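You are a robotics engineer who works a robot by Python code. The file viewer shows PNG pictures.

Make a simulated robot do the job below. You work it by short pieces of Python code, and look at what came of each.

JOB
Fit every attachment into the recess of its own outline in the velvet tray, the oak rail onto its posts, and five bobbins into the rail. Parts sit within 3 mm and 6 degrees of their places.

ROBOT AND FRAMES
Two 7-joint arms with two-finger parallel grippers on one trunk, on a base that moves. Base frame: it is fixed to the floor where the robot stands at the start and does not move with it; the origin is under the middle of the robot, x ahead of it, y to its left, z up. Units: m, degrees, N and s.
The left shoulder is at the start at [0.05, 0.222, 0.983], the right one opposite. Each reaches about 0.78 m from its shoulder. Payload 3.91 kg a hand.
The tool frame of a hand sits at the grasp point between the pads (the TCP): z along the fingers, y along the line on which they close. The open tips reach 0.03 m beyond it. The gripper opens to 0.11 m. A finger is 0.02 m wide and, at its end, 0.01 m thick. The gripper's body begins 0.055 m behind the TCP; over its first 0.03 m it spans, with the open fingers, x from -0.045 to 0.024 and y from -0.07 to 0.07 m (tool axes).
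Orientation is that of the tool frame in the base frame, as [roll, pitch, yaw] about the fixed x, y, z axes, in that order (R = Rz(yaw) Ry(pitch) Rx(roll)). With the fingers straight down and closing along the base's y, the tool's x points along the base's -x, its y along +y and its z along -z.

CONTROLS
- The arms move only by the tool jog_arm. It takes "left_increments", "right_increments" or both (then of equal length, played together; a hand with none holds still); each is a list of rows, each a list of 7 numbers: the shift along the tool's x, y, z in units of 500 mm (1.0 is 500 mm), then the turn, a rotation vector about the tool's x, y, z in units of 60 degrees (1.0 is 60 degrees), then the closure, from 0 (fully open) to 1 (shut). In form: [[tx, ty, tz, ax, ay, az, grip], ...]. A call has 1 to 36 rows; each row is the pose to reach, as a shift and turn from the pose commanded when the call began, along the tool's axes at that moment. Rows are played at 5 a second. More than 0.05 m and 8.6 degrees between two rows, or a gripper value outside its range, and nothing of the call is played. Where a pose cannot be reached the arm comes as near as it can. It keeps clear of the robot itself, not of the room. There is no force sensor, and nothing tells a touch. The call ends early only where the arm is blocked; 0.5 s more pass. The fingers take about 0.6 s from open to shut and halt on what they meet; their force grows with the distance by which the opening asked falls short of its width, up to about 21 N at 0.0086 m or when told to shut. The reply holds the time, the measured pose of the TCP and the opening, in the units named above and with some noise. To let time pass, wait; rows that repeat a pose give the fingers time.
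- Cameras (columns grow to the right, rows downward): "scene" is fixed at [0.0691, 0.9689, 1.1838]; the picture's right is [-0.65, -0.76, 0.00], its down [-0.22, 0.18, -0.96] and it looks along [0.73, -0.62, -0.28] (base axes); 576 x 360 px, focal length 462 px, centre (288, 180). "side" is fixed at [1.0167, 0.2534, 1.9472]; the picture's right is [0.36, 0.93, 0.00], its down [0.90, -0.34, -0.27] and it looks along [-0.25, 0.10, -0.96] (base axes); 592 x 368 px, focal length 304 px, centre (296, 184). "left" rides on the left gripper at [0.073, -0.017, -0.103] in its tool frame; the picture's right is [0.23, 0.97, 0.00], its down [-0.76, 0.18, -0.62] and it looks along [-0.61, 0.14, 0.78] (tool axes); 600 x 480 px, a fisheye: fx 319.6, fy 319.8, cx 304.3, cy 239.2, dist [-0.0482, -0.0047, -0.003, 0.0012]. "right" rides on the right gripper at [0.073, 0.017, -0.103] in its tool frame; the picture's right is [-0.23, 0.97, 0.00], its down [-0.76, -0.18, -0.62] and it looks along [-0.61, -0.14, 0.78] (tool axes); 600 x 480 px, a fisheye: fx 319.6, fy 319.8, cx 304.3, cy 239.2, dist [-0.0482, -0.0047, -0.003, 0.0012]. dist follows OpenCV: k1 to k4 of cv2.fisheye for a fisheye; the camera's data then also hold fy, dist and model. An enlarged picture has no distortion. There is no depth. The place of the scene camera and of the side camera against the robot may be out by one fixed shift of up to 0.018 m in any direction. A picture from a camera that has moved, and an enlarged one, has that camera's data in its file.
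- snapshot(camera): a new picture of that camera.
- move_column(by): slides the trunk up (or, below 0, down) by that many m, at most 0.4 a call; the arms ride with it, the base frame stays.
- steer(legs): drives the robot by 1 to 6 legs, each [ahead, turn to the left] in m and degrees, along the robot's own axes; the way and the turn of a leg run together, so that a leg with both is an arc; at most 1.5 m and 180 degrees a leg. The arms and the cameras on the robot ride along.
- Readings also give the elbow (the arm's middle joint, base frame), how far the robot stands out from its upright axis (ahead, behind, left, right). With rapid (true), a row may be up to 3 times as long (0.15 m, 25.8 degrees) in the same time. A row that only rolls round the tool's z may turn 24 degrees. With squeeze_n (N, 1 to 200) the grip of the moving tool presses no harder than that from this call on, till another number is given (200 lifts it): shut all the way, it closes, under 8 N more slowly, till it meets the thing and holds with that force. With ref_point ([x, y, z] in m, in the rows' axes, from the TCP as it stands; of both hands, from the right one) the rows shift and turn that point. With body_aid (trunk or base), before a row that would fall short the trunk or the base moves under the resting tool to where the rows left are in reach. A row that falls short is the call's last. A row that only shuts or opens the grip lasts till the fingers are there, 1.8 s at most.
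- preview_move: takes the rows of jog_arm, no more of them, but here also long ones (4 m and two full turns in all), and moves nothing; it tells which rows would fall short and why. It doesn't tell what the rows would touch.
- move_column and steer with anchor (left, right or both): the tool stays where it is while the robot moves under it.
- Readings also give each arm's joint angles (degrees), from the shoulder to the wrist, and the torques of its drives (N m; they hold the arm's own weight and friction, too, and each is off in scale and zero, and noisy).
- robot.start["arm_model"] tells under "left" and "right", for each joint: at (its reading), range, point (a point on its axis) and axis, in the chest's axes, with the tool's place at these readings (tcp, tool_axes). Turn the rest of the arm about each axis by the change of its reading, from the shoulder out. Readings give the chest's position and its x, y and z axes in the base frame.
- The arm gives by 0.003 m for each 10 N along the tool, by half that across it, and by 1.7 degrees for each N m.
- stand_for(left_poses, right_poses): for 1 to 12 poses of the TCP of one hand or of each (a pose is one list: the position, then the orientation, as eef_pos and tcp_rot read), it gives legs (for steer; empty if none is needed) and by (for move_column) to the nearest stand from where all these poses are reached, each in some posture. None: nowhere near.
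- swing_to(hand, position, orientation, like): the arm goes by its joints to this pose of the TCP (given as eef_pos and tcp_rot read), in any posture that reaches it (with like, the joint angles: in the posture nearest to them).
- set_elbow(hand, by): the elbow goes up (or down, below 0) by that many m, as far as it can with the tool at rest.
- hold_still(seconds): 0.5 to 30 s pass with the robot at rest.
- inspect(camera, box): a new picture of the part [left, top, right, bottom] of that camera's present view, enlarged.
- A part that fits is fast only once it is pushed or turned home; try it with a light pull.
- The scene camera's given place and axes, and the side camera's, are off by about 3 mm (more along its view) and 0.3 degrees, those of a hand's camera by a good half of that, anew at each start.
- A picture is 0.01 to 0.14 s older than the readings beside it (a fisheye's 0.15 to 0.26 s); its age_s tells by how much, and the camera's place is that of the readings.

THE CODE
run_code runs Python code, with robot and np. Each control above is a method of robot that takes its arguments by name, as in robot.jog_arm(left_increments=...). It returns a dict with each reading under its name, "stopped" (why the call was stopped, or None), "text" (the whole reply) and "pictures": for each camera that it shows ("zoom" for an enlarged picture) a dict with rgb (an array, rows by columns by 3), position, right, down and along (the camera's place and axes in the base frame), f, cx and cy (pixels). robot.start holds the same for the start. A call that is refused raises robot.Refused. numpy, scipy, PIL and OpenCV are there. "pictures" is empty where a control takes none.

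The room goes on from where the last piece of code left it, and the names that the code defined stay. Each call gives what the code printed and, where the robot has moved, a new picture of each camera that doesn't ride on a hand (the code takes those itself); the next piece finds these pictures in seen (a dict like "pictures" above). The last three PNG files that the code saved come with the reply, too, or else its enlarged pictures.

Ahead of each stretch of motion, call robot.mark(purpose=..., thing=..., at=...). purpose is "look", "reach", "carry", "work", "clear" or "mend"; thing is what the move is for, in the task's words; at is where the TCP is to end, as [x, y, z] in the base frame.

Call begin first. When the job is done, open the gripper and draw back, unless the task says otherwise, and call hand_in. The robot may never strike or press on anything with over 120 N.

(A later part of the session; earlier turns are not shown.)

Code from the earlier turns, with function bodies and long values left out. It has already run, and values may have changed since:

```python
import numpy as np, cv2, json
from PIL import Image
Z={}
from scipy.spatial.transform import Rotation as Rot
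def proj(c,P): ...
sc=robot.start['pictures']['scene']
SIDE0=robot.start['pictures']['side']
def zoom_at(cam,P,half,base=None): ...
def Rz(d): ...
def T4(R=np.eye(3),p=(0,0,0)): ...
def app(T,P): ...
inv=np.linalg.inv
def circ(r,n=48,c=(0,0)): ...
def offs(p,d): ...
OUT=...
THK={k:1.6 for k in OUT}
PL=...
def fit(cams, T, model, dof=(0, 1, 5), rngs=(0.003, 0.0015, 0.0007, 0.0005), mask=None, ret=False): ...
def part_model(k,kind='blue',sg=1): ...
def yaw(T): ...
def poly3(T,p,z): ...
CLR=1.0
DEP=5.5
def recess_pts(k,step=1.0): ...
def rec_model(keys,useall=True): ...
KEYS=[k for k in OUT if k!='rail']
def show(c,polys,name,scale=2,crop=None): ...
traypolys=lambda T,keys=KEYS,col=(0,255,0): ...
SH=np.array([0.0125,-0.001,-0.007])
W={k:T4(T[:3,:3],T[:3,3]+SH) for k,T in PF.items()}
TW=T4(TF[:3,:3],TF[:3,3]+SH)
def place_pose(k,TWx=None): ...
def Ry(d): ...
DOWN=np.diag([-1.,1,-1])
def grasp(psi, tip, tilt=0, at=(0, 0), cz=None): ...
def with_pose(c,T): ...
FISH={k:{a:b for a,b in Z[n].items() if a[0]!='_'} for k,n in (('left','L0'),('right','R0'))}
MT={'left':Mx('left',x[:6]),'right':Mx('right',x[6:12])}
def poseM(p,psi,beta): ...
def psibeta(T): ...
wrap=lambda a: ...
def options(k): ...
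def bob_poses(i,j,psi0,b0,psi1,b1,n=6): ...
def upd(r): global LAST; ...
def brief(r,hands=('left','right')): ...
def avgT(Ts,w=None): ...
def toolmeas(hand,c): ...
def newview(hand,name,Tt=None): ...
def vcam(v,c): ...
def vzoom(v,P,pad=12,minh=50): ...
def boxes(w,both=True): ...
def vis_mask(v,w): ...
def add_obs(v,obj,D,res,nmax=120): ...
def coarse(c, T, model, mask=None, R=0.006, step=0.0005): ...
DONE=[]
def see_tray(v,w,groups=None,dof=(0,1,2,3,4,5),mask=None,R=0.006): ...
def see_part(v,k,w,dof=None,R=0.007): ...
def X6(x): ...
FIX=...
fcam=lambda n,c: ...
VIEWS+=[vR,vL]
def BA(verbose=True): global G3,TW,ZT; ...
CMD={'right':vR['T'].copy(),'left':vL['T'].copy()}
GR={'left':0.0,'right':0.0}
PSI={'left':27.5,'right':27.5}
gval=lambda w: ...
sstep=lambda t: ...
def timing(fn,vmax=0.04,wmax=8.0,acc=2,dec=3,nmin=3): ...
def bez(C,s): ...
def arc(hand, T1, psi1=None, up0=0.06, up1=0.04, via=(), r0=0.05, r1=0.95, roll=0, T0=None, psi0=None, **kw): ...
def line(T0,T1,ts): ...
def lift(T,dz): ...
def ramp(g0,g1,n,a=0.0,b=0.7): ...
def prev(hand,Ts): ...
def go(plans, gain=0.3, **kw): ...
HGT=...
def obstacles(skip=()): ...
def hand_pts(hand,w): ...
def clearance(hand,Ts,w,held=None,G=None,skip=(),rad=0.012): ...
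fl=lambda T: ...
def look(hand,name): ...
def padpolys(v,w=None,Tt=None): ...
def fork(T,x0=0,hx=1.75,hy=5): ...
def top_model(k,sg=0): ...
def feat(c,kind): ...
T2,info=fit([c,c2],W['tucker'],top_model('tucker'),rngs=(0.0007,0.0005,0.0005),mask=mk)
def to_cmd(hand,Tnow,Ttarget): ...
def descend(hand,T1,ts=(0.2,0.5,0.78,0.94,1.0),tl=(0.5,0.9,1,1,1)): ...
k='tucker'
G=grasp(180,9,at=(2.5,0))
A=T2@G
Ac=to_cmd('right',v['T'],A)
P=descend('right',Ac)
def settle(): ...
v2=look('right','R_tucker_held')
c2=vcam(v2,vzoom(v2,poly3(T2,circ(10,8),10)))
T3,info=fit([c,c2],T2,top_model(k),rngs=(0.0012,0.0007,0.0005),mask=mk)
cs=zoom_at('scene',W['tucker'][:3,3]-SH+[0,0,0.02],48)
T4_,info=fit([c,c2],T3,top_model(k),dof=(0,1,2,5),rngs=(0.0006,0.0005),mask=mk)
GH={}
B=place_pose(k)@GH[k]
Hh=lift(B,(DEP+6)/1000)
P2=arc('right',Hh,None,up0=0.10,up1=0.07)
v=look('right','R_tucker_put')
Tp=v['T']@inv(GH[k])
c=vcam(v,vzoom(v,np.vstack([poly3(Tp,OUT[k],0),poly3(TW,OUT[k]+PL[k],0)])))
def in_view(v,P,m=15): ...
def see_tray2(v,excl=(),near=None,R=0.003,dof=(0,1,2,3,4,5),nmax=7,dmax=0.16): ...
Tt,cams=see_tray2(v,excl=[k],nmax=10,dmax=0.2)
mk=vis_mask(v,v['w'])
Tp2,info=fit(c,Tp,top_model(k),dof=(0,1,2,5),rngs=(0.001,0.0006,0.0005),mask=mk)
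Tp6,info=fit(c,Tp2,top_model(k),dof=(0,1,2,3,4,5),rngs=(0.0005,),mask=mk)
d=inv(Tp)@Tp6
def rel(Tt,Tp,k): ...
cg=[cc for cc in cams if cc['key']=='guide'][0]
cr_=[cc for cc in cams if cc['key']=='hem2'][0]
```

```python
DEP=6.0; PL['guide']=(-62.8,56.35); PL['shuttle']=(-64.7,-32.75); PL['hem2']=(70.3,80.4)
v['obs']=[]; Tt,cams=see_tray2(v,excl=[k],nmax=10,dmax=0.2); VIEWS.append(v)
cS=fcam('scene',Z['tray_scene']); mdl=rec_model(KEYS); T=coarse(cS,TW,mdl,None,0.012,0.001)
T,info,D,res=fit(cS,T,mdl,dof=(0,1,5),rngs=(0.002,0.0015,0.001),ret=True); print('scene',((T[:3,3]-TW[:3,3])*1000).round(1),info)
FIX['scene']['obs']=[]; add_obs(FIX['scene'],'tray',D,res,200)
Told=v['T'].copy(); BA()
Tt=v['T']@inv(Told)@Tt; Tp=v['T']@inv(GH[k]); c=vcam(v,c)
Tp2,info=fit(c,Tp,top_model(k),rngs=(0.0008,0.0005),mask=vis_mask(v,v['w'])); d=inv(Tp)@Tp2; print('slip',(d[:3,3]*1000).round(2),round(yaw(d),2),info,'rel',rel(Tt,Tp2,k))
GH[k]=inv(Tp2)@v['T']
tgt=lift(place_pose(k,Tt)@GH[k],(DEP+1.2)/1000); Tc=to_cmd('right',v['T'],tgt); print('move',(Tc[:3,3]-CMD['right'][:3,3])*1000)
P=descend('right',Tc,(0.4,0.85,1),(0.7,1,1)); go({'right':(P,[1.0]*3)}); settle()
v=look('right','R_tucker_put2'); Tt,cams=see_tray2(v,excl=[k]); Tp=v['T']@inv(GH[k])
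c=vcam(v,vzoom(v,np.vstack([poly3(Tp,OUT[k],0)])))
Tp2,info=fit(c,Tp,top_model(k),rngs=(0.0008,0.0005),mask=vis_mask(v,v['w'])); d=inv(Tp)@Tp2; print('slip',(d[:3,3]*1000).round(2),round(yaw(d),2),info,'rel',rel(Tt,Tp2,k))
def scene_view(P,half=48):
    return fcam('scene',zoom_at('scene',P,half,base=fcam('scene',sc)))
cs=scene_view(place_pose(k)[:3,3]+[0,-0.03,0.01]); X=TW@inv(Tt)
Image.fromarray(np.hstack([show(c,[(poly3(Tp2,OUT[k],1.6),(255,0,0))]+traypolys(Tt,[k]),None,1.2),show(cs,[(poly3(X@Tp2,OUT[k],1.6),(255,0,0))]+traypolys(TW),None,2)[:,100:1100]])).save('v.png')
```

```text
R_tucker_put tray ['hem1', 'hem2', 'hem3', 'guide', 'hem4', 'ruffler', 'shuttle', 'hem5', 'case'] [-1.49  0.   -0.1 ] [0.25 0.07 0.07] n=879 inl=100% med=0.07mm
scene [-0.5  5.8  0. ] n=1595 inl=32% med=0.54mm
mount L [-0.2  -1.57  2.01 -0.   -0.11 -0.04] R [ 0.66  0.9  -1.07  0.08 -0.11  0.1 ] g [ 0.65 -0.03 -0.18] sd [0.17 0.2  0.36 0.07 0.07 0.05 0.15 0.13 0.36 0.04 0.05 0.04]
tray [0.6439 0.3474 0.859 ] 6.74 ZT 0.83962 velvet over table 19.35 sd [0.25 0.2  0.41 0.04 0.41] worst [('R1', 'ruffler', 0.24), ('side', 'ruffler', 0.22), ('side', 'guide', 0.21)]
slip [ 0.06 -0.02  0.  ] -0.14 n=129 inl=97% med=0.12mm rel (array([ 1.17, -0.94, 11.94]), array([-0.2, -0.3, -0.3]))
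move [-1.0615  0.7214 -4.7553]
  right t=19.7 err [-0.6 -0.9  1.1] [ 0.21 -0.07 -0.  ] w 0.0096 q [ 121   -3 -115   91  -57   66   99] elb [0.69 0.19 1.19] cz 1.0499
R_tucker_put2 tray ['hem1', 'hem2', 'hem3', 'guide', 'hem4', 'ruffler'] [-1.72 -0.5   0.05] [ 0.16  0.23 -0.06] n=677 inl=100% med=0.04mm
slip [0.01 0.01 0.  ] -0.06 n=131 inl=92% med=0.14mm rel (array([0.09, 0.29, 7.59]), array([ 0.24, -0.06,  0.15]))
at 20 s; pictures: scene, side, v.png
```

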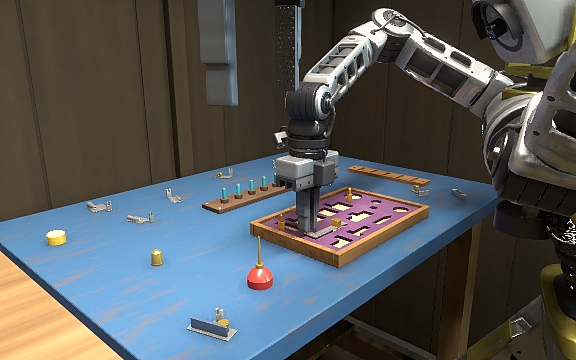

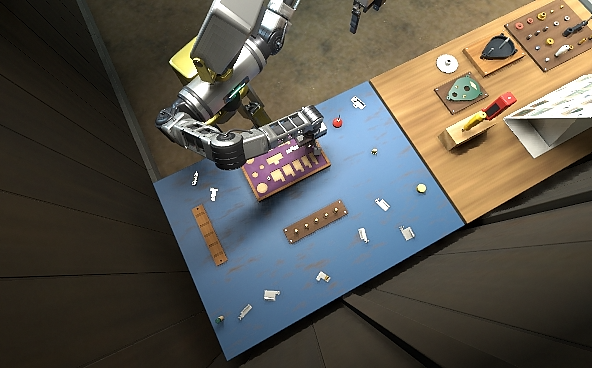

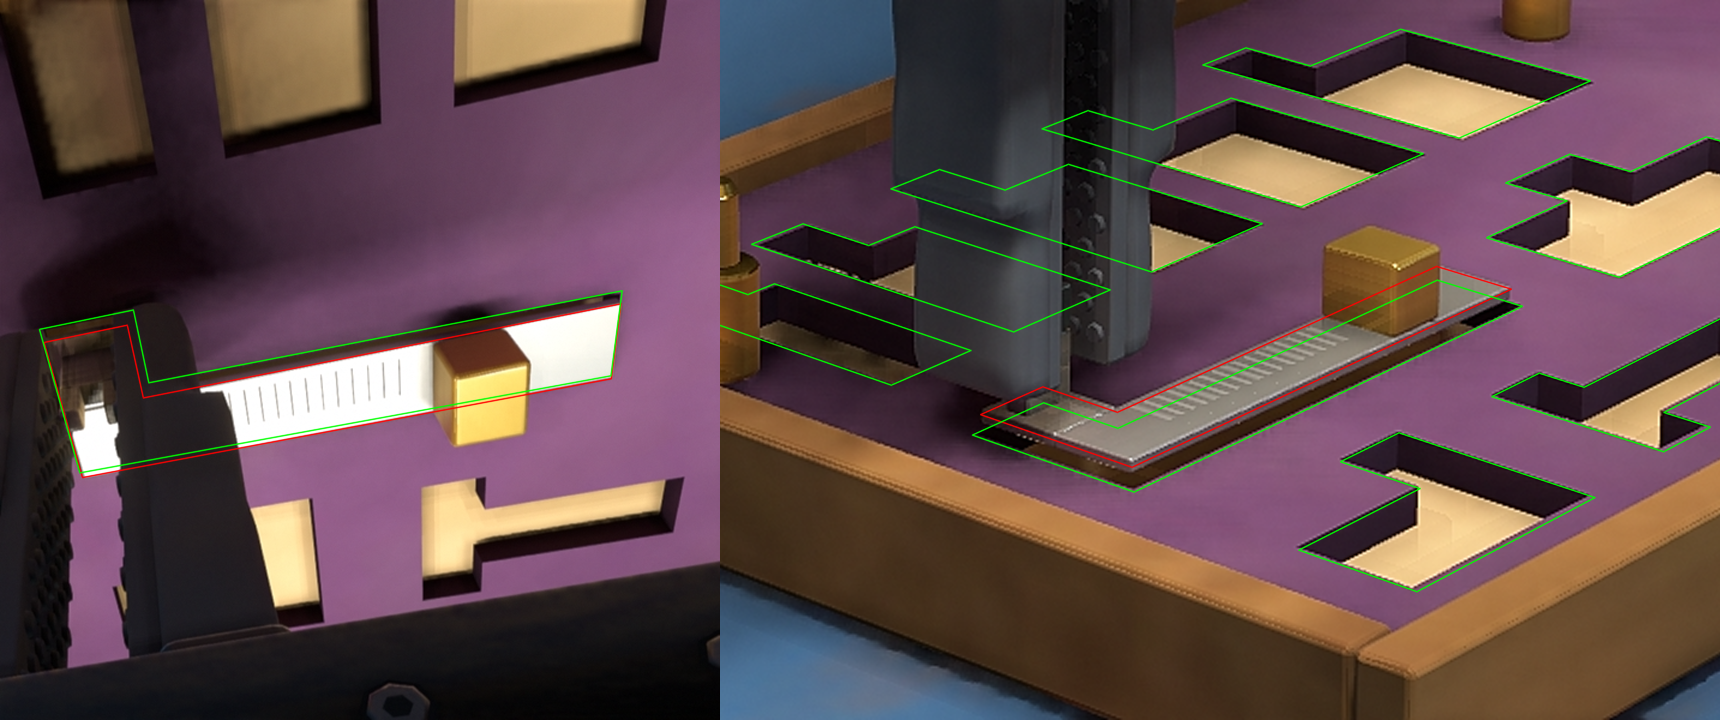

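```python
tgt=lift(place_pose(k,Tt)@GH[k],-0.0015); Tc=to_cmd('right',v['T'],tgt); print('move',(Tc[:3,3]-CMD['right'][:3,3])*1000)
tq0=np.array(LAST['right_joint torques'])
robot.mark(purpose='work',thing='tucker attachment',at=fl(tgt))
P=descend('right',Tc,(0.15,0.45,0.8,1),(0.8,1,1,1)); go({'right':(P,[1.0]*4)}); settle()
print('torque change',np.array(LAST['right_joint torques'])-tq0)
def check_held(hand,k,name,pic=True):
    v=look(hand,name); Tt,cams=see_tray2(v,excl=[k]); Tp=v['T']@inv(GH[k])
    c=vcam(v,vzoom(v,np.vstack([poly3(Tp,OUT[k],0),poly3(Tp,OUT[k],15)])))
    Tp2,info=fit(c,Tp,top_model(k),rngs=(0.0008,0.0005),mask=vis_mask(v,v['w'])); d=inv(Tp)@Tp2; print('slip',(d[:3,3]*1000).round(2),round(yaw(d),2),info,'\n rel fit',rel(Tt,Tp2,k),'rel pred',rel(Tt,Tp,k))
    if pic:
        cs=scene_view(place_pose(k)[:3,3]+[0,0,0.008]); X=TW@inv(Tt)
        b=show(cs,[(poly3(X@Tp2,OUT[k],THK[k]),(255,0,0))]+traypolys(TW,[k]),None,600/360)[:,130:830]
        Image.fromarray(np.hstack([show(c,[(poly3(Tp2,OUT[k],THK[k]),(255,0,0))]+traypolys(Tt,[k]),None,1),b])).save('v.png')
    return v,Tt,Tp,Tp2
v,Tt,Tp,Tp2=check_held('right',k,'R_tucker_in')
```

```text
move [-0.0552 -0.1134 -9.095 ]
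  right t=21.6 err [0.3 0.1 5. ] [ 0.35 -0.02 -0.4 ] w 0.0097 q [ 120   -3 -116   90  -57   66  100] elb [0.69 0.2  1.19] cz 1.0499
torque change [-3.47 -2.07 -1.9   0.87 -0.05 -0.38  0.01]
R_tucker_in tray ['hem1', 'hem2', 'hem3', 'guide', 'hem4', 'ruffler'] [-1.28 -0.12 -0.49] [ 0.15  0.11 -0.01] n=713 inl=99% med=0.07mm
slip [-0.1   0.67  0.  ] 0.11 n=69 inl=77% med=0.05mm 
 rel fit (array([0.84, 1.86, 3.36]), array([ 0.15,  0.2 , -0.34])) rel pred (array([0.93, 1.18, 3.36]), array([ 0.15,  0.2 , -0.45]))
at 22 s; pictures: scene, side, v.png
```

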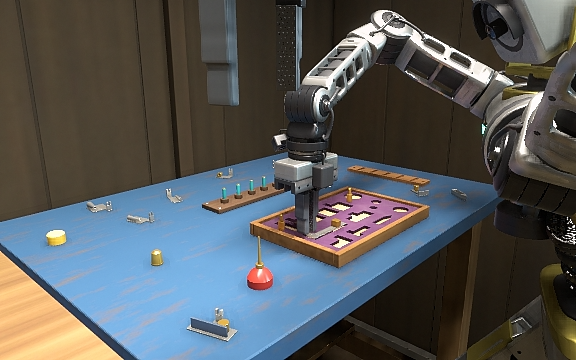

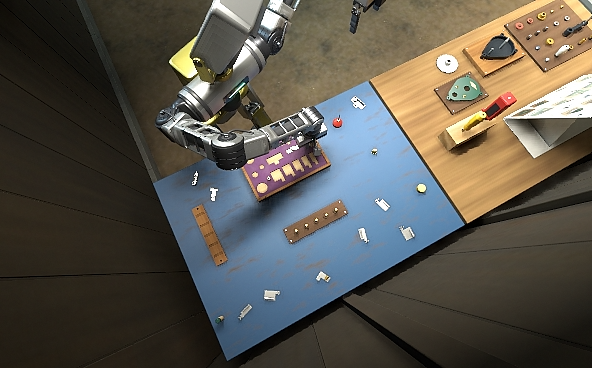

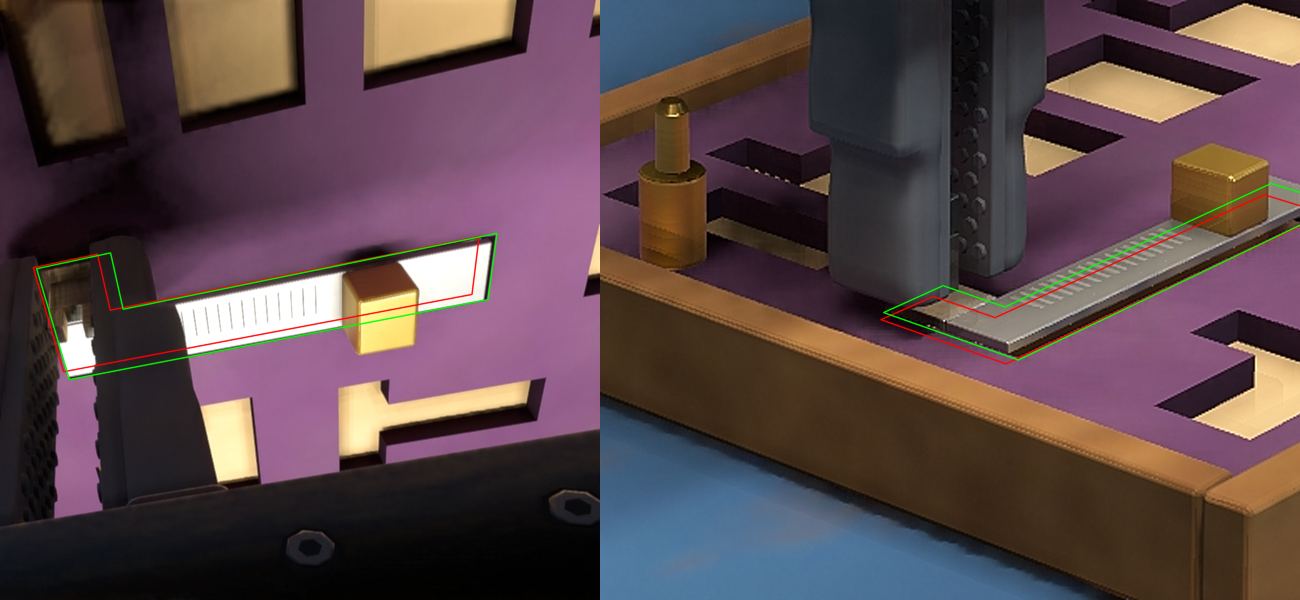

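```python
X=TW@inv(Tt)   # hand view -> world
cs=scene_view(place_pose(k)[:3,3]+Rz(6.8)@[-0.01,-0.04,0.008]); 
ch=with_pose(v['z'][-1],X@v['T']@MT['right']); vv=dict(v,T=X@v['T'])
cside=fcam('side',zoom_at('side',place_pose(k)[:3,3]+Rz(6.8)@[-0.01,-0.04,0.008],48,base=fcam('side',SIDE0)))
mk0=vis_mask(vv,v['w'])
Tq,info=fit([ch],place_pose(k)@T4(p=[0,0,0.005]),top_model(k),rngs=(0.0012,0.0008,0.0005),mask=mk0); print('hand only z=5',rel(TW,Tq,k),info)
Tq,info=fit([ch,cs],Tq,top_model(k),dof=(0,1,2,3,5),rngs=(0.001,0.0008,0.0006),mask=mk0); print('both',rel(TW,Tq,k),info)
c2=with_pose(vzoom(v,poly3(Tp,circ(8,8,(-7,0)),3)),X@v['T']@MT['right']); c3=with_pose(vzoom(v,poly3(Tp,circ(8,8,(-14,-75)),3)),X@v['T']@MT['right'])
pol=[(poly3(Tq,OUT[k],1.6),(255,0,0))]+traypolys(TW,[k])
Image.fromarray(np.vstack([np.hstack([show(c2,pol,None,1.2),show(c3,pol,None,1.2)]),show(cs,[],None,2.5)[200:800]])).save('v.png')
```

```text
hand only z=5 (array([0.21, 0.06, 5.  ]), array([ 0.  ,  0.  , -0.47])) n=131 inl=92% med=0.09mm
both (array([-0.24, -0.18,  4.33]), array([-0.08,  0.  , -0.41])) n=297 inl=74% med=0.05mm
at 22 s; pictures: v.png
```

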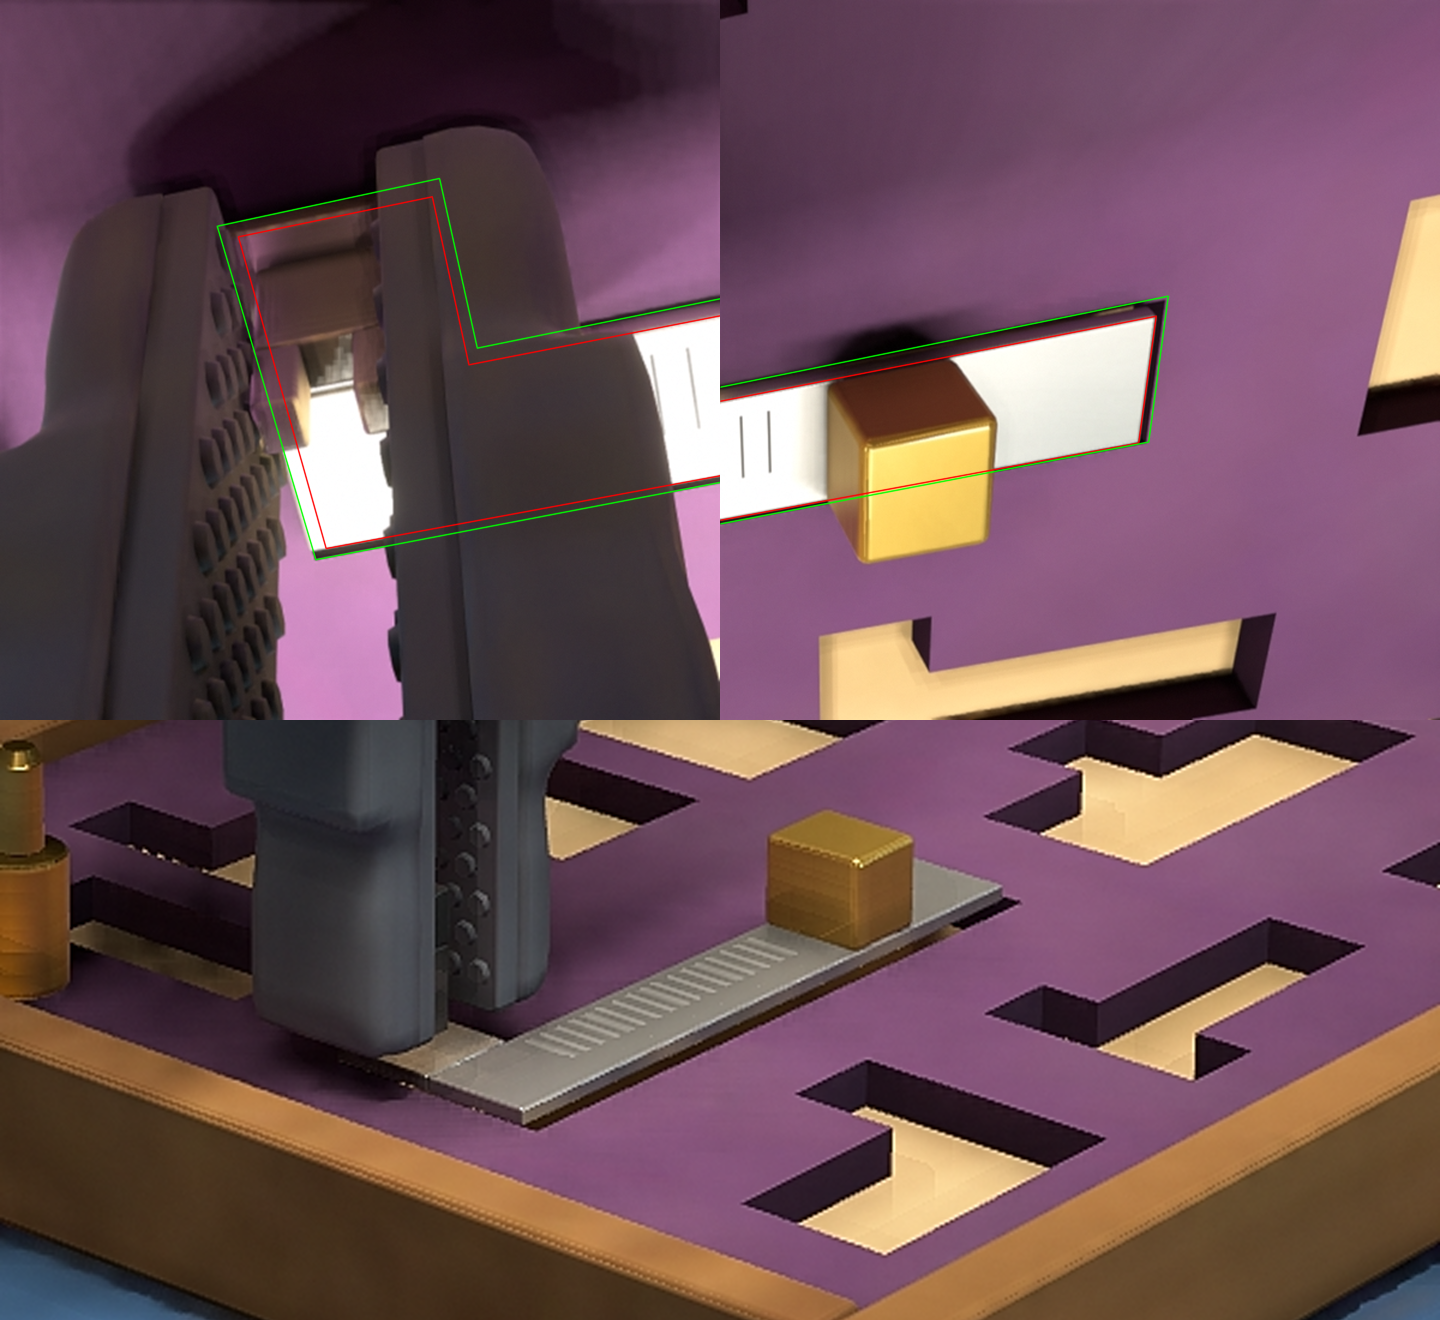

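```python
def shiftT(T,d): T=T.copy(); T[:3,3]+=TW[:3,:3]@np.array(d)/1000; return T
robot.mark(purpose='mend',thing='tucker attachment',at=fl(tgt))
T1=shiftT(CMD['right'],(-0.3,-0.5,3.3)); T2=shiftT(CMD['right'],(-0.8,-1.5,3.4))
go({'right':([T1,T2],[1.0]*2)}); settle(); print('torque change',np.array(LAST['right_joint torques'])-tq0)
GH[k]=T4(p=[0,0,-0.0026])@GH[k]
v,Tt,Tp,Tp2=check_held('right',k,'R_tucker_in2')
```

```text
right t=22.7 err [0.6 1.4 1.7] [ 0.45 -0.01 -0.3 ] w 0.0096 q [ 120   -3 -116   90  -57   66  100] elb [0.69 0.2  1.19] cz 1.0497
torque change [-0.3  -0.72  0.25 -0.2   0.02  0.   -0.01]
R_tucker_in2 tray ['hem1', 'hem2', 'hem3', 'guide', 'hem4', 'ruffler'] [-1.33 -0.78 -0.4 ] [0.15 0.23 0.01] n=712 inl=100% med=0.06mm
slip [-0.09 -0.53 -0.  ] -0.07 n=129 inl=94% med=0.11mm 
 rel fit (array([ 0.06, -0.18,  4.93]), array([ 0.07,  0.22, -0.45])) rel pred (array([0.15, 0.35, 4.93]), array([ 0.07,  0.22, -0.38]))
at 23 s; pictures: scene, side, v.png
```

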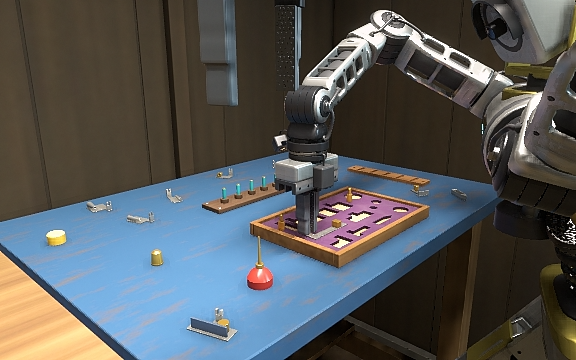

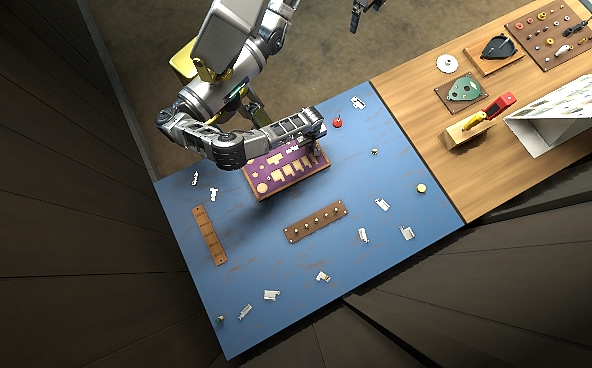

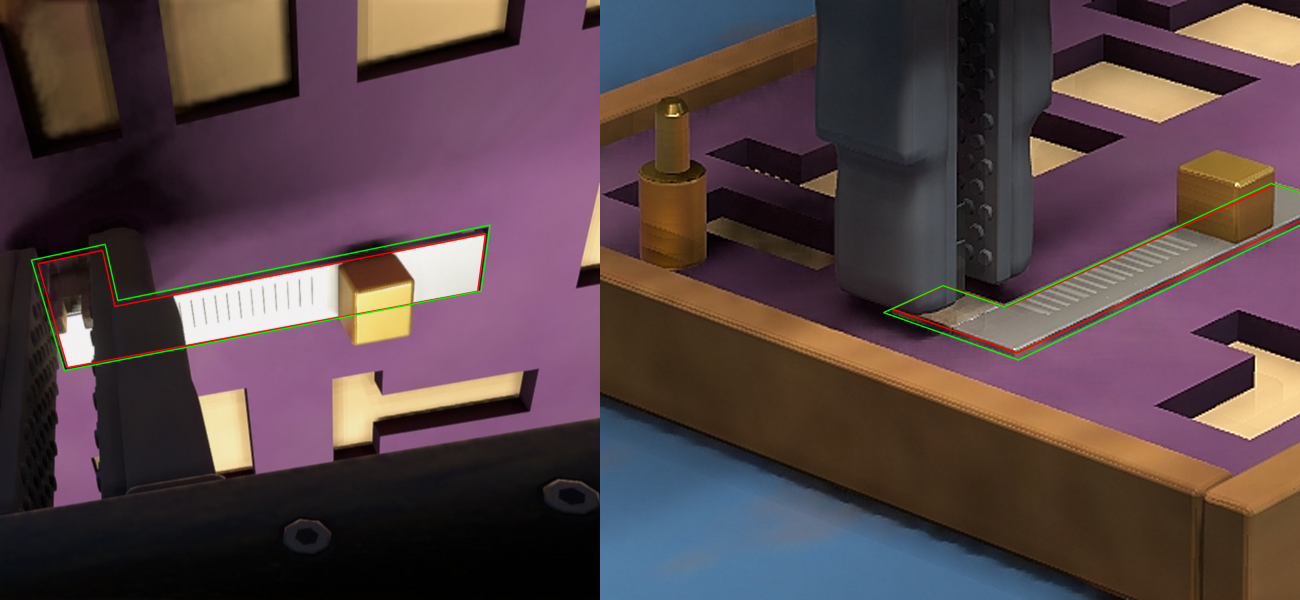

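```python
robot.mark(purpose='work',thing='tucker attachment',at=fl(tgt))
T1=shiftT(CMD['right'],(0,0,-6.0))
go({'right':(line(CMD['right'],T1,(0.3,0.7,1)),[1.0]*3)}); settle(); print('torque change',np.array(LAST['right_joint torques'])-tq0)
v,Tt,Tp,Tp2=check_held('right',k,'R_tucker_in3')
```

```text
right t=24.1 err [ 0.3 -0.3  2.9] [ 0.26 -0.13 -0.3 ] w 0.0096 q [ 120   -3 -116   90  -57   65  100] elb [0.69 0.2  1.19] cz 1.05
torque change [-1.5  -1.27 -1.08  0.13 -0.05 -0.07  0.  ]
R_tucker_in3 tray ['hem1', 'hem2', 'hem3', 'hem4', 'ruffler'] [-1.67 -1.05  0.12] [0.07 0.07 0.03] n=653 inl=100% med=0.07mm
slip [-0.01 -0.53  0.  ] -0.01 n=77 inl=79% med=0.02mm 
 rel fit (array([ 0.4 , -0.27,  0.62]), array([ 0.14,  0.16, -0.4 ])) rel pred (array([0.41, 0.25, 0.62]), array([ 0.14,  0.16, -0.39]))
at 25 s; pictures: scene, side, v.png
```

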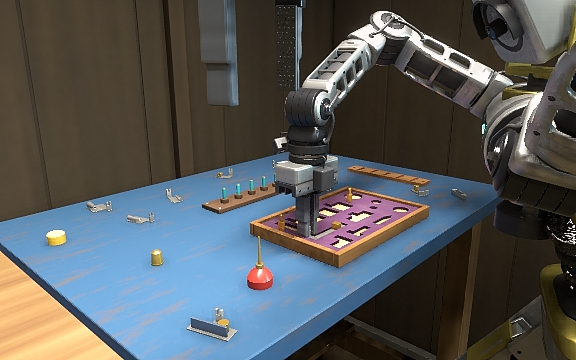

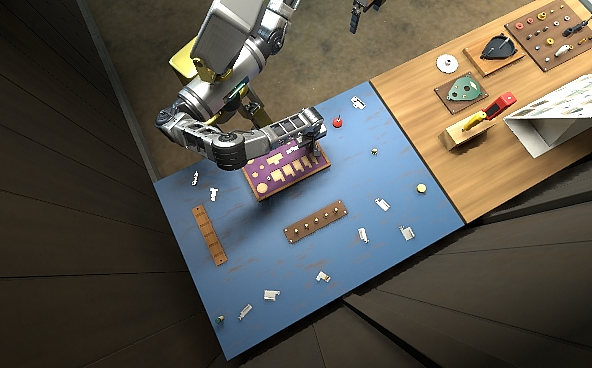

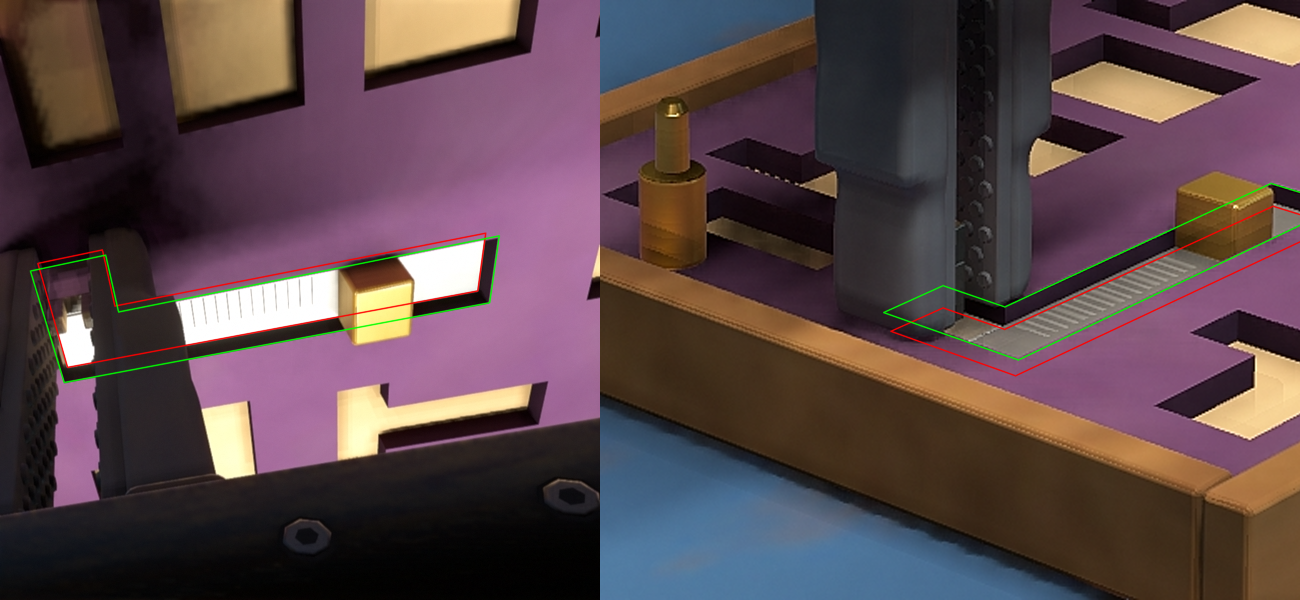

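```python
Tdown=CMD['right'].copy(); T1=shiftT(Tdown,(0,0,4.0))
go({'right':(line(Tdown,T1,(0.5,1)),[1.0]*2)}); settle(); print('torque change',np.array(LAST['right_joint torques'])-tq0)
v,Tt,Tp,Tp2=check_held('right',k,'R_tucker_pull')
```

```text
right t=25.3 err [1.8 1.2 0.1] [ 0.24  0.07 -0.3 ] w 0.0096 q [ 120   -3 -116   90  -57   66  100] elb [0.69 0.2  1.19] cz 1.0498
torque change [ 0.28 -0.1   0.42 -0.13  0.02  0.    0.02]
R_tucker_pull tray ['hem1', 'hem2', 'hem3', 'hem4', 'ruffler'] [-0.59  0.17  0.12] [0.05 0.06 0.01] n=652 inl=100% med=0.08mm
slip [ 0.   -0.51  0.  ] 0.02 n=74 inl=88% med=0.01mm 
 rel fit (array([ 0.36, -0.28,  1.54]), array([ 0.17,  0.33, -0.36])) rel pred (array([0.36, 0.23, 1.54]), array([ 0.17,  0.33, -0.38]))
at 26 s; pictures: scene, side, v.png
```

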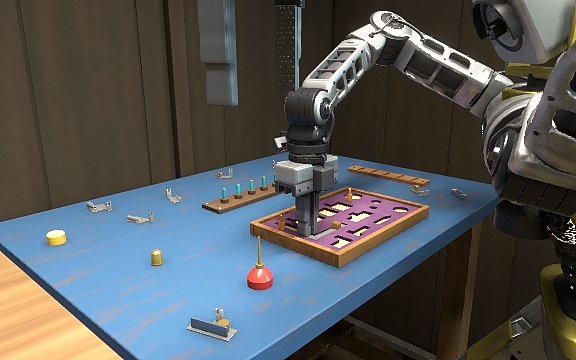

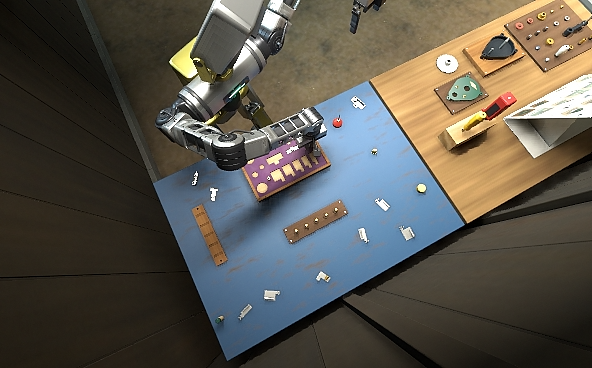

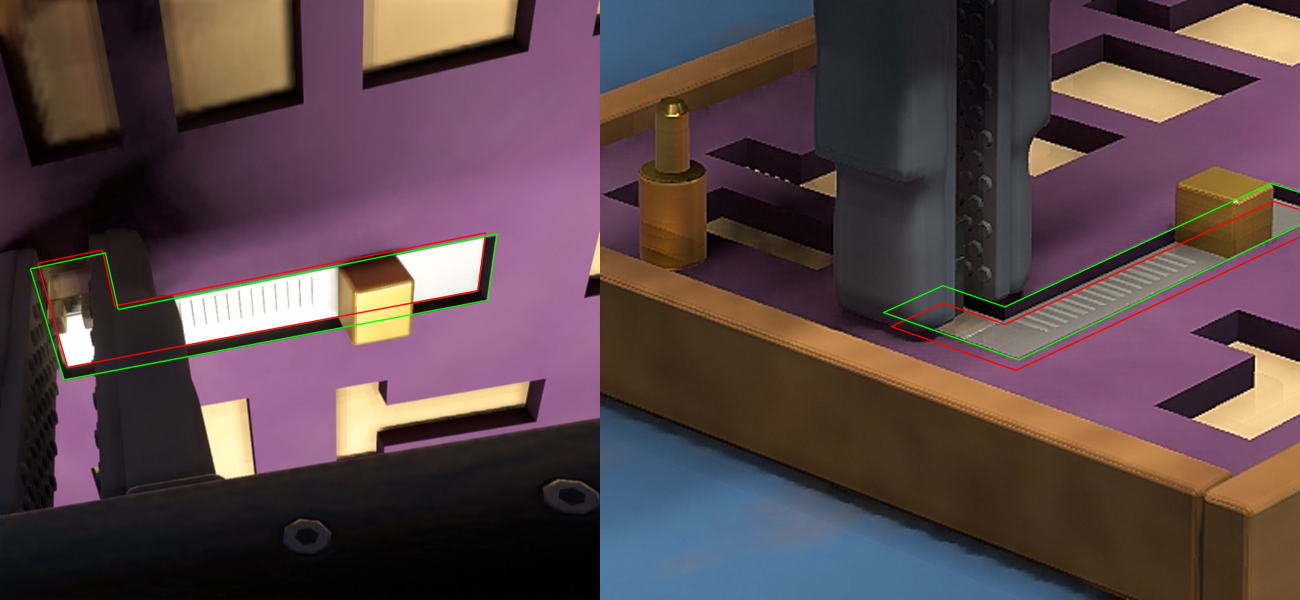

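```python
T1=shiftT(Tdown,(0,0,-4.0))
go({'right':(line(CMD['right'],T1,(0.2,0.5,0.8,1,1)),[1.0]*5)},squeeze_n=200); settle(); print('torque change',np.array(LAST['right_joint torques'])-tq0)
v,Tt,Tp,Tp2=check_held('right',k,'R_tucker_press',False); s1=scene_view(place_pose(k)[:3,3]+Rz(6.8)@[-0.01,-0.04,0.008])
T2=shiftT(Tdown,(0,0,5.5))
go({'right':(line(CMD['right'],T2,(0.4,0.8,1)),[1.0]*3)}); settle(); print('torque change',np.array(LAST['right_joint torques'])-tq0)
v,Tt,Tp,Tp2=check_held('right',k,'R_tucker_pull2',False); s2=scene_view(place_pose(k)[:3,3]+Rz(6.8)@[-0.01,-0.04,0.008])
pol=[(poly3(place_pose(k),OUT[k],1.6),(255,0,0))]
Image.fromarray(np.vstack([show(s,pol,None,2)[150:560] for s in (s1,s2)])).save('v.png')
```

```text
right t=26.9 err [0.4 0.7 7.6] [ 0.07 -0.26 -0.09] w 0.0094 q [ 120   -3 -116   90  -57   66  100] elb [0.69 0.2  1.19] cz 1.0499
torque change [-4.55 -2.34 -3.18  1.2  -0.21 -0.59  0.02]
R_tucker_press tray ['hem1', 'hem2', 'hem3', 'hem4', 'ruffler'] [-1.43 -0.68  0.24] [ 0.08  0.04 -0.1 ] n=652 inl=100% med=0.08mm
slip [-0.02 -0.52  0.  ] -0.02 n=79 inl=85% med=0.02mm 
 rel fit (array([ 0.32, -0.26,  0.54]), array([-0.04,  0.06, -0.06])) rel pred (array([0.34, 0.26, 0.54]), array([-0.04,  0.06, -0.05]))
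  right t=28.3 err [-0.1  1.1  1.5] [-0.06  0.03  0.11] w 0.0093 q [ 120   -3 -116   90  -57   66   99] elb [0.69 0.2  1.19] cz 1.0502
torque change [-0.06 -0.45 -0.06 -0.4  -0.04  0.02 -0.02]
R_tucker_pull2 tray ['hem1', 'hem2', 'hem3', 'guide', 'hem4', 'ruffler'] [-1.48 -0.26 -0.02] [ 0.09  0.13 -0.01] n=712 inl=99% med=0.06mm
slip [-0.2  -0.36  0.  ] -0.1 n=129 inl=91% med=0.10mm 
 rel fit (array([ 0.28, -0.68,  3.72]), array([-0.24,  0.32, -0.1 ])) rel pred (array([ 0.47, -0.32,  3.71]), array([-0.24,  0.32,  0.  ]))
at 29 s; pictures: scene, side, v.png
```

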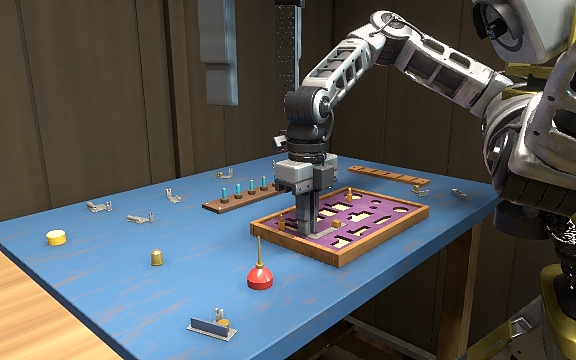

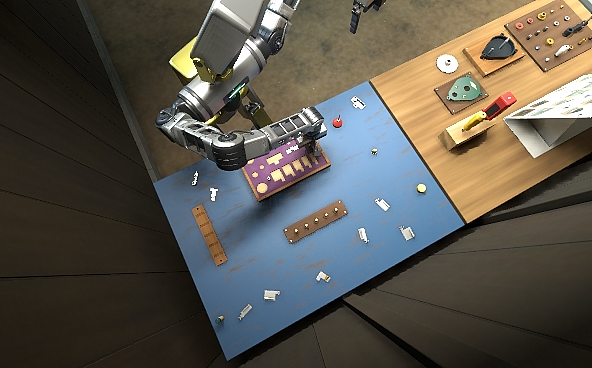

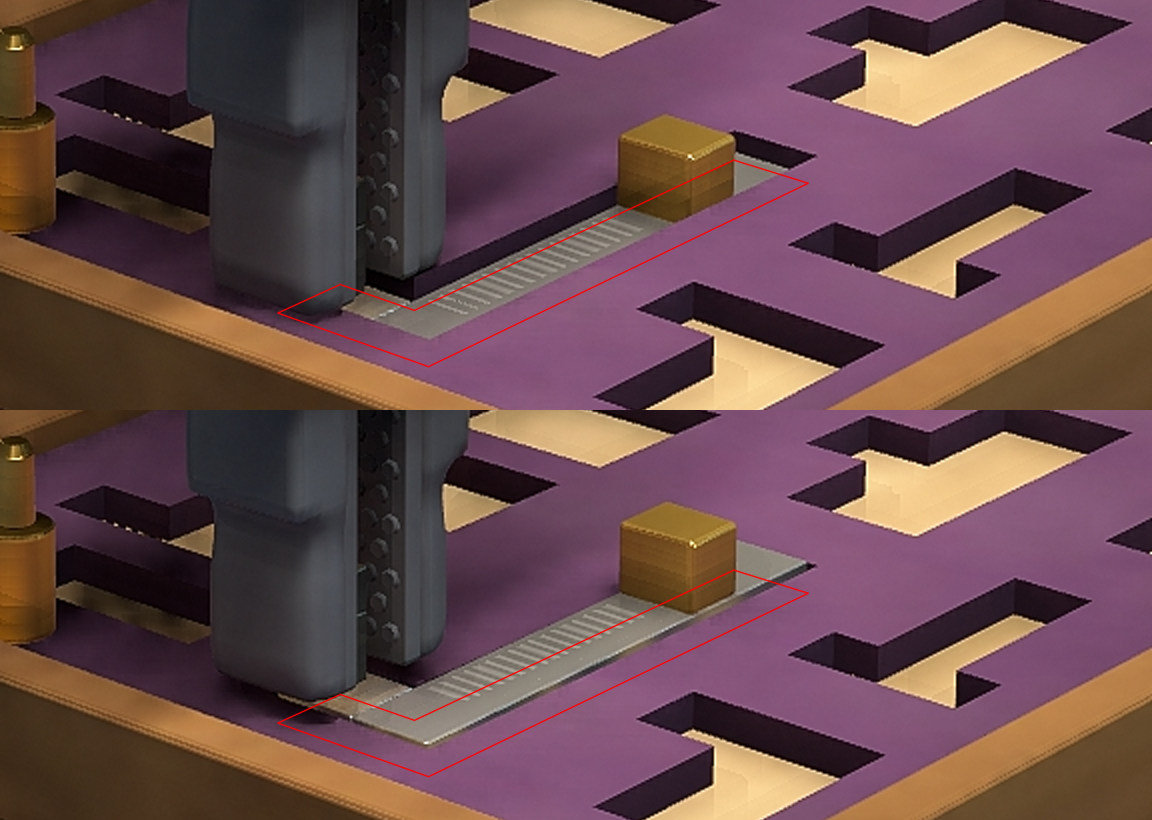

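```python
NAME=dict(hem1='hemmer 1 (narrowest) attachment',hem2='hemmer 2 attachment',hem3='hemmer 3 attachment',hem4='hemmer 4 attachment',hem5='hemmer 5 (widest) attachment',tucker='tucker attachment',binder='binder attachment',ruffler='ruffler attachment',guide='seam guide attachment',shuttle='shuttle attachment',wax='wax cake attachment',thimble='thimble attachment',case='needle case attachment',oil='oil can attachment',rail='oak rail')
FX=dict(hem1=-1.5,hem2=-1.5,hem3=-1.5,hem4=-1.5,hem5=-1.5,binder=-1.5,tucker=2.5,ruffler=1.5)
def grasp2(psi,beta,low,at=(0,0),off=None):
    # lowest tip corner at height low, 'off' mm from the point 'at' toward the wrist side (default: pad centred for no tilt)
    R=Rz(psi)@DOWN@Ry(-beta)
    if beta==0: return T4(R,(np.r_[at,low]-30*R[:,2])/1000)
    d=R[:,2].copy(); d[2]=0; d/=np.linalg.norm(d); e=R[:,0]*np.sign(R[2,0])   # e: along the tip edge, upward
    corner=np.r_[at,low]-d*(6 if off is None else off); return T4(R,(corner+10*e-30*R[:,2])/1000)
JOB={}
def plan_job(hand,k,G,psi,turn=None,hover=0.024,up0=0.0,up1=0.07,via=(),T0=None,w=0.022,cup0=0.10,cup1=0.07,cvia=()):
    A=W[k]@G; H=lift(A,hover); t=wrap(yaw(TW)-yaw(W[k])) if turn is None else turn
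    Bp=place_pose(k)@T4(Rz(t+yaw(W[k])-yaw(TW))); B=Bp@G
    P1=arc(hand,H,psi,up0=up0,up1=up1,via=via,T0=T0); P2=arc(hand,lift(B,0.011),psi+t,T0=A,psi0=psi,up0=cup0,up1=cup1,via=cvia)
    JOB[hand]=dict(k=k,G=G,psi=psi,turn=t,A=A,H=H,B=B,P1=P1,w=w,cup0=cup0,cup1=cup1,cvia=cvia,spin=wrap(t+yaw(W[k])-yaw(TW)))
    print('reach',len(P1),clearance(hand,P1,w)); print('carry',len(P2),clearance(hand,P2,0.01,k,G),'at put',clearance(hand,[B],w-0.006,None,None,(k,),0.003))
    n=len(P1)+len(P2)+2; print(prev(hand,(P1+[A]+P2+[B]) if n<=36 else P1[::2]+[A]+P2[::2]+[B]))
def release(hand,k,w,pre=()):
    W[k]=place_pose(k); DONE.append(k)
    robot.mark(purpose='clear',thing=NAME.get(k,'bobbin'),at=fl(lift(CMD[hand],0.02)))
    go({hand:([CMD[hand]],[gval(w)])})
def hover_look(hand,rough=True):
    J=JOB[hand]; k=J['k']; v=look(hand,hand[0].upper()+'_'+k); mk=vis_mask(v,v['w'])
    c=vcam(v,vzoom(v,np.vstack([poly3(W[k],OUT[k],0),poly3(W[k],OUT[k],min(20,HGT[k]))]),pad=8))
    T=coarse(c,W[k],part_model(k),mk,0.003); T,info=fit(c,T,part_model(k),rngs=(0.001,0.0007),mask=mk); print(' silhouette',((T[:3,3]-W[k][:3,3])*1000).round(2),round(wrap(yaw(T)-yaw(W[k])),2),info)
    T2,info,D,res=fit(c,T,top_model(k),rngs=(0.0006,0.0005),mask=mk,ret=True); print(' top',((T2[:3,3]-W[k][:3,3])*1000).round(2),round(wrap(yaw(T2)-yaw(W[k])),2),info); add_obs(v,k,D,res,60)
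    J.update(v=v,T=T2,c=c)
    cs=scene_view(W[k][:3,3]+[0,0,0.015]); pol=[(poly3(T2,OUT[k],THK[k]),(255,0,0))]+(fork(T2,FX[k]) if k in FX else [])
    Image.fromarray(np.hstack([show(c,pol+padpolys(v),None,1.1),show(cs,[],None,660/360)[:,200:860]])).save('v.png')
robot.mark(purpose='work',thing=NAME['tucker'],at=fl(Tdown))
T1=shiftT(CMD['right'],(0,0.2,-4.0)); go({'right':(line(CMD['right'],T1,(0.5,1)),[1.0]*2)})
release('right','tucker',0.022)
G=grasp2(-90,-26,8.5,(FX['hem1'],0)); plan_job('right','hem1',G,-156,up0=0.12,w=0.02)
```

```text
right t=29.6 err [0.1 0.8 2.8] [-0.05 -0.07  0.11] w 0.0093 q [ 119   -3 -116   90  -57   66   99] elb [0.68 0.2  1.19] cz 1.0503
  right t=30.2 err [0.3 0.7 2.8] [ 0.05 -0.06  0.11] w 0.0224 q [ 120   -3 -116   90  -57   66   99] elb [0.68 0.2  1.19] cz 1.0503
reach 20 [-3, 20, 69, 79, 62, 65, 93, 94, 95, 94, 93, 91, 88, 84, 79, 72, 50, 30, 17, 10]
carry 18 [13, 34, 49, 58, 65, 69, 73, 75, 76, 75, 74, 72, 43, 38, 30, 26, 0, -25] at put [20]
every row is in reach
at 30 s; pictures: scene, side
```

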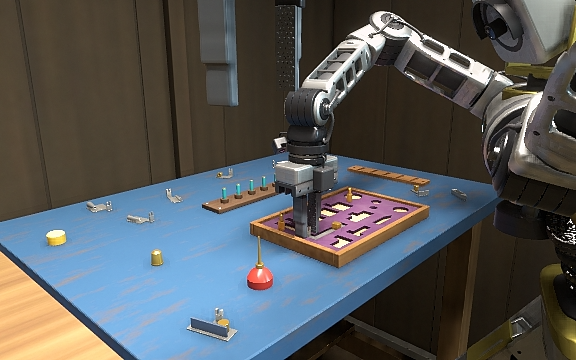

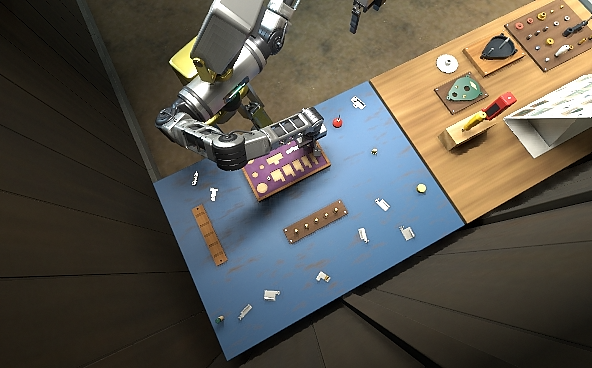

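```python
def arc(hand,T1,psi1=None,up0=0.06,up1=0.04,via=(),l0=0.0,l1=0.0,roll=0,T0=None,psi0=None,**kw):
    T0=CMD[hand] if T0 is None else T0; a0,b0=psibeta(T0); a1,b1=psibeta(T1); ref=PSI[hand] if psi0 is None else psi0; a0=ref+wrap(a0-ref)
    a1=a0+wrap(a1-a0) if psi1 is None else psi1+wrap(a1-psi1)
    z=np.array([0,0,1.]); p0=T0[:3,3]+l0*z; p1=T1[:3,3]+l1*z
    C=[p0,p0+up0*z]+[np.array(v) for v in via]+[p1+up1*z,p1]
    E0_=Rot.from_matrix(poseM([0,0,0],a0,b0)[:3,:3].T@T0[:3,:3]).as_rotvec(); E1_=Rot.from_matrix(poseM([0,0,0],a1,b1)[:3,:3].T@T1[:3,:3]).as_rotvec()
    if roll: rv=np.array([0,0,-np.radians(roll)]); E=Rot.from_matrix(T1[:3,:3]@(T0[:3,:3]@Rot.from_rotvec(rv).as_matrix()).T).as_rotvec()
    def fn(s):
        if s<0.1: return lift(T0,l0*s/0.1)
        if s>0.9: return lift(T1,l1*(1-s)/0.1)
        s=(s-0.1)/0.8; t=0.6*s+0.4*sstep(s)
        if roll: return T4(Rot.from_rotvec(E*t).as_matrix()@T0[:3,:3]@Rot.from_rotvec(rv*t).as_matrix(),bez(C,s))
        T=poseM(bez(C,s),a0+(a1-a0)*t,b0+(b1-b0)*t); T[:3,:3]=T[:3,:3]@Rot.from_rotvec(E0_*(1-t)+E1_*t).as_matrix(); return T
    return [fn(s) for s in timing(fn,**kw)]
def plan_job(hand,k,G,psi,turn=None,hover=0.024,w=0.022,T0=None,rk={},ck={}):
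    A=W[k]@G; H=lift(A,hover); t=wrap(yaw(TW)-yaw(W[k])) if turn is None else turn
    Bp=place_pose(k)@T4(Rz(t+yaw(W[k])-yaw(TW))); B=Bp@G
    rk={**dict(l0=0.03,up0=0.05,l1=0.005,up1=0.06),**rk}; ck={**dict(l0=0.015,up0=0.08,l1=0.03,up1=0.035),**ck}
    P1=arc(hand,H,psi,T0=T0,**rk); P2=arc(hand,lift(B,0.011),psi+t,T0=A,psi0=psi,**ck)
    JOB[hand]=dict(k=k,G=G,psi=psi,turn=t,A=A,H=H,B=B,P1=P1,w=w,ck=ck,spin=wrap(t+yaw(W[k])-yaw(TW)))
    print('reach',len(P1),clearance(hand,P1,w,rad=0.008)); print('carry',len(P2),clearance(hand,P2,0.01,k,G,rad=0.006),'at put',clearance(hand,[B],w-0.004,None,None,(k,),0.003))
    n=len(P1)+len(P2)+2; print(prev(hand,(P1+[A]+P2+[B]) if n<=36 else P1[::2]+[A]+P2[::2]+[B]))
settle()
v=look('right','R_tucker_rel'); Tt,cams=see_tray2(v,excl=['tucker']); print('tip over velvet',(app(inv(Tt)@v['T'],[0,0,0.03])*1000)[0,2].round(2),'torque',np.array(LAST['right_joint torques'])-tq0)
s3=scene_view(place_pose('tucker')[:3,3]+Rz(6.8)@[-0.01,-0.04,0.008])
Image.fromarray(np.vstack([show(s,pol,None,2)[150:560] for s in (s1,s3)])).save('v.png')
plan_job('right','hem1',G,-156,w=0.02)
```

```text
R_tucker_rel tray ['hem1', 'hem2', 'hem3', 'hem4', 'ruffler'] [-1.72  0.41  0.64] [0.14 0.04 0.03] n=654 inl=100% med=0.08mm
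tip over velvet 0.89 torque [-0.84 -1.04 -0.58  0.39  0.06 -0.09 -0.04]
reach 20 [-2, 24, 68, 73, 54, 54, 81, 82, 82, 82, 81, 80, 78, 76, 72, 68, 48, 30, 17, 10]
carry 19 [13, 38, 52, 60, 66, 70, 73, 76, 77, 78, 78, 78, 77, 49, 46, 47, 53, 32, 24] at put [20]
every row is in reach
at 31 s; pictures: scene, side, v.png
```

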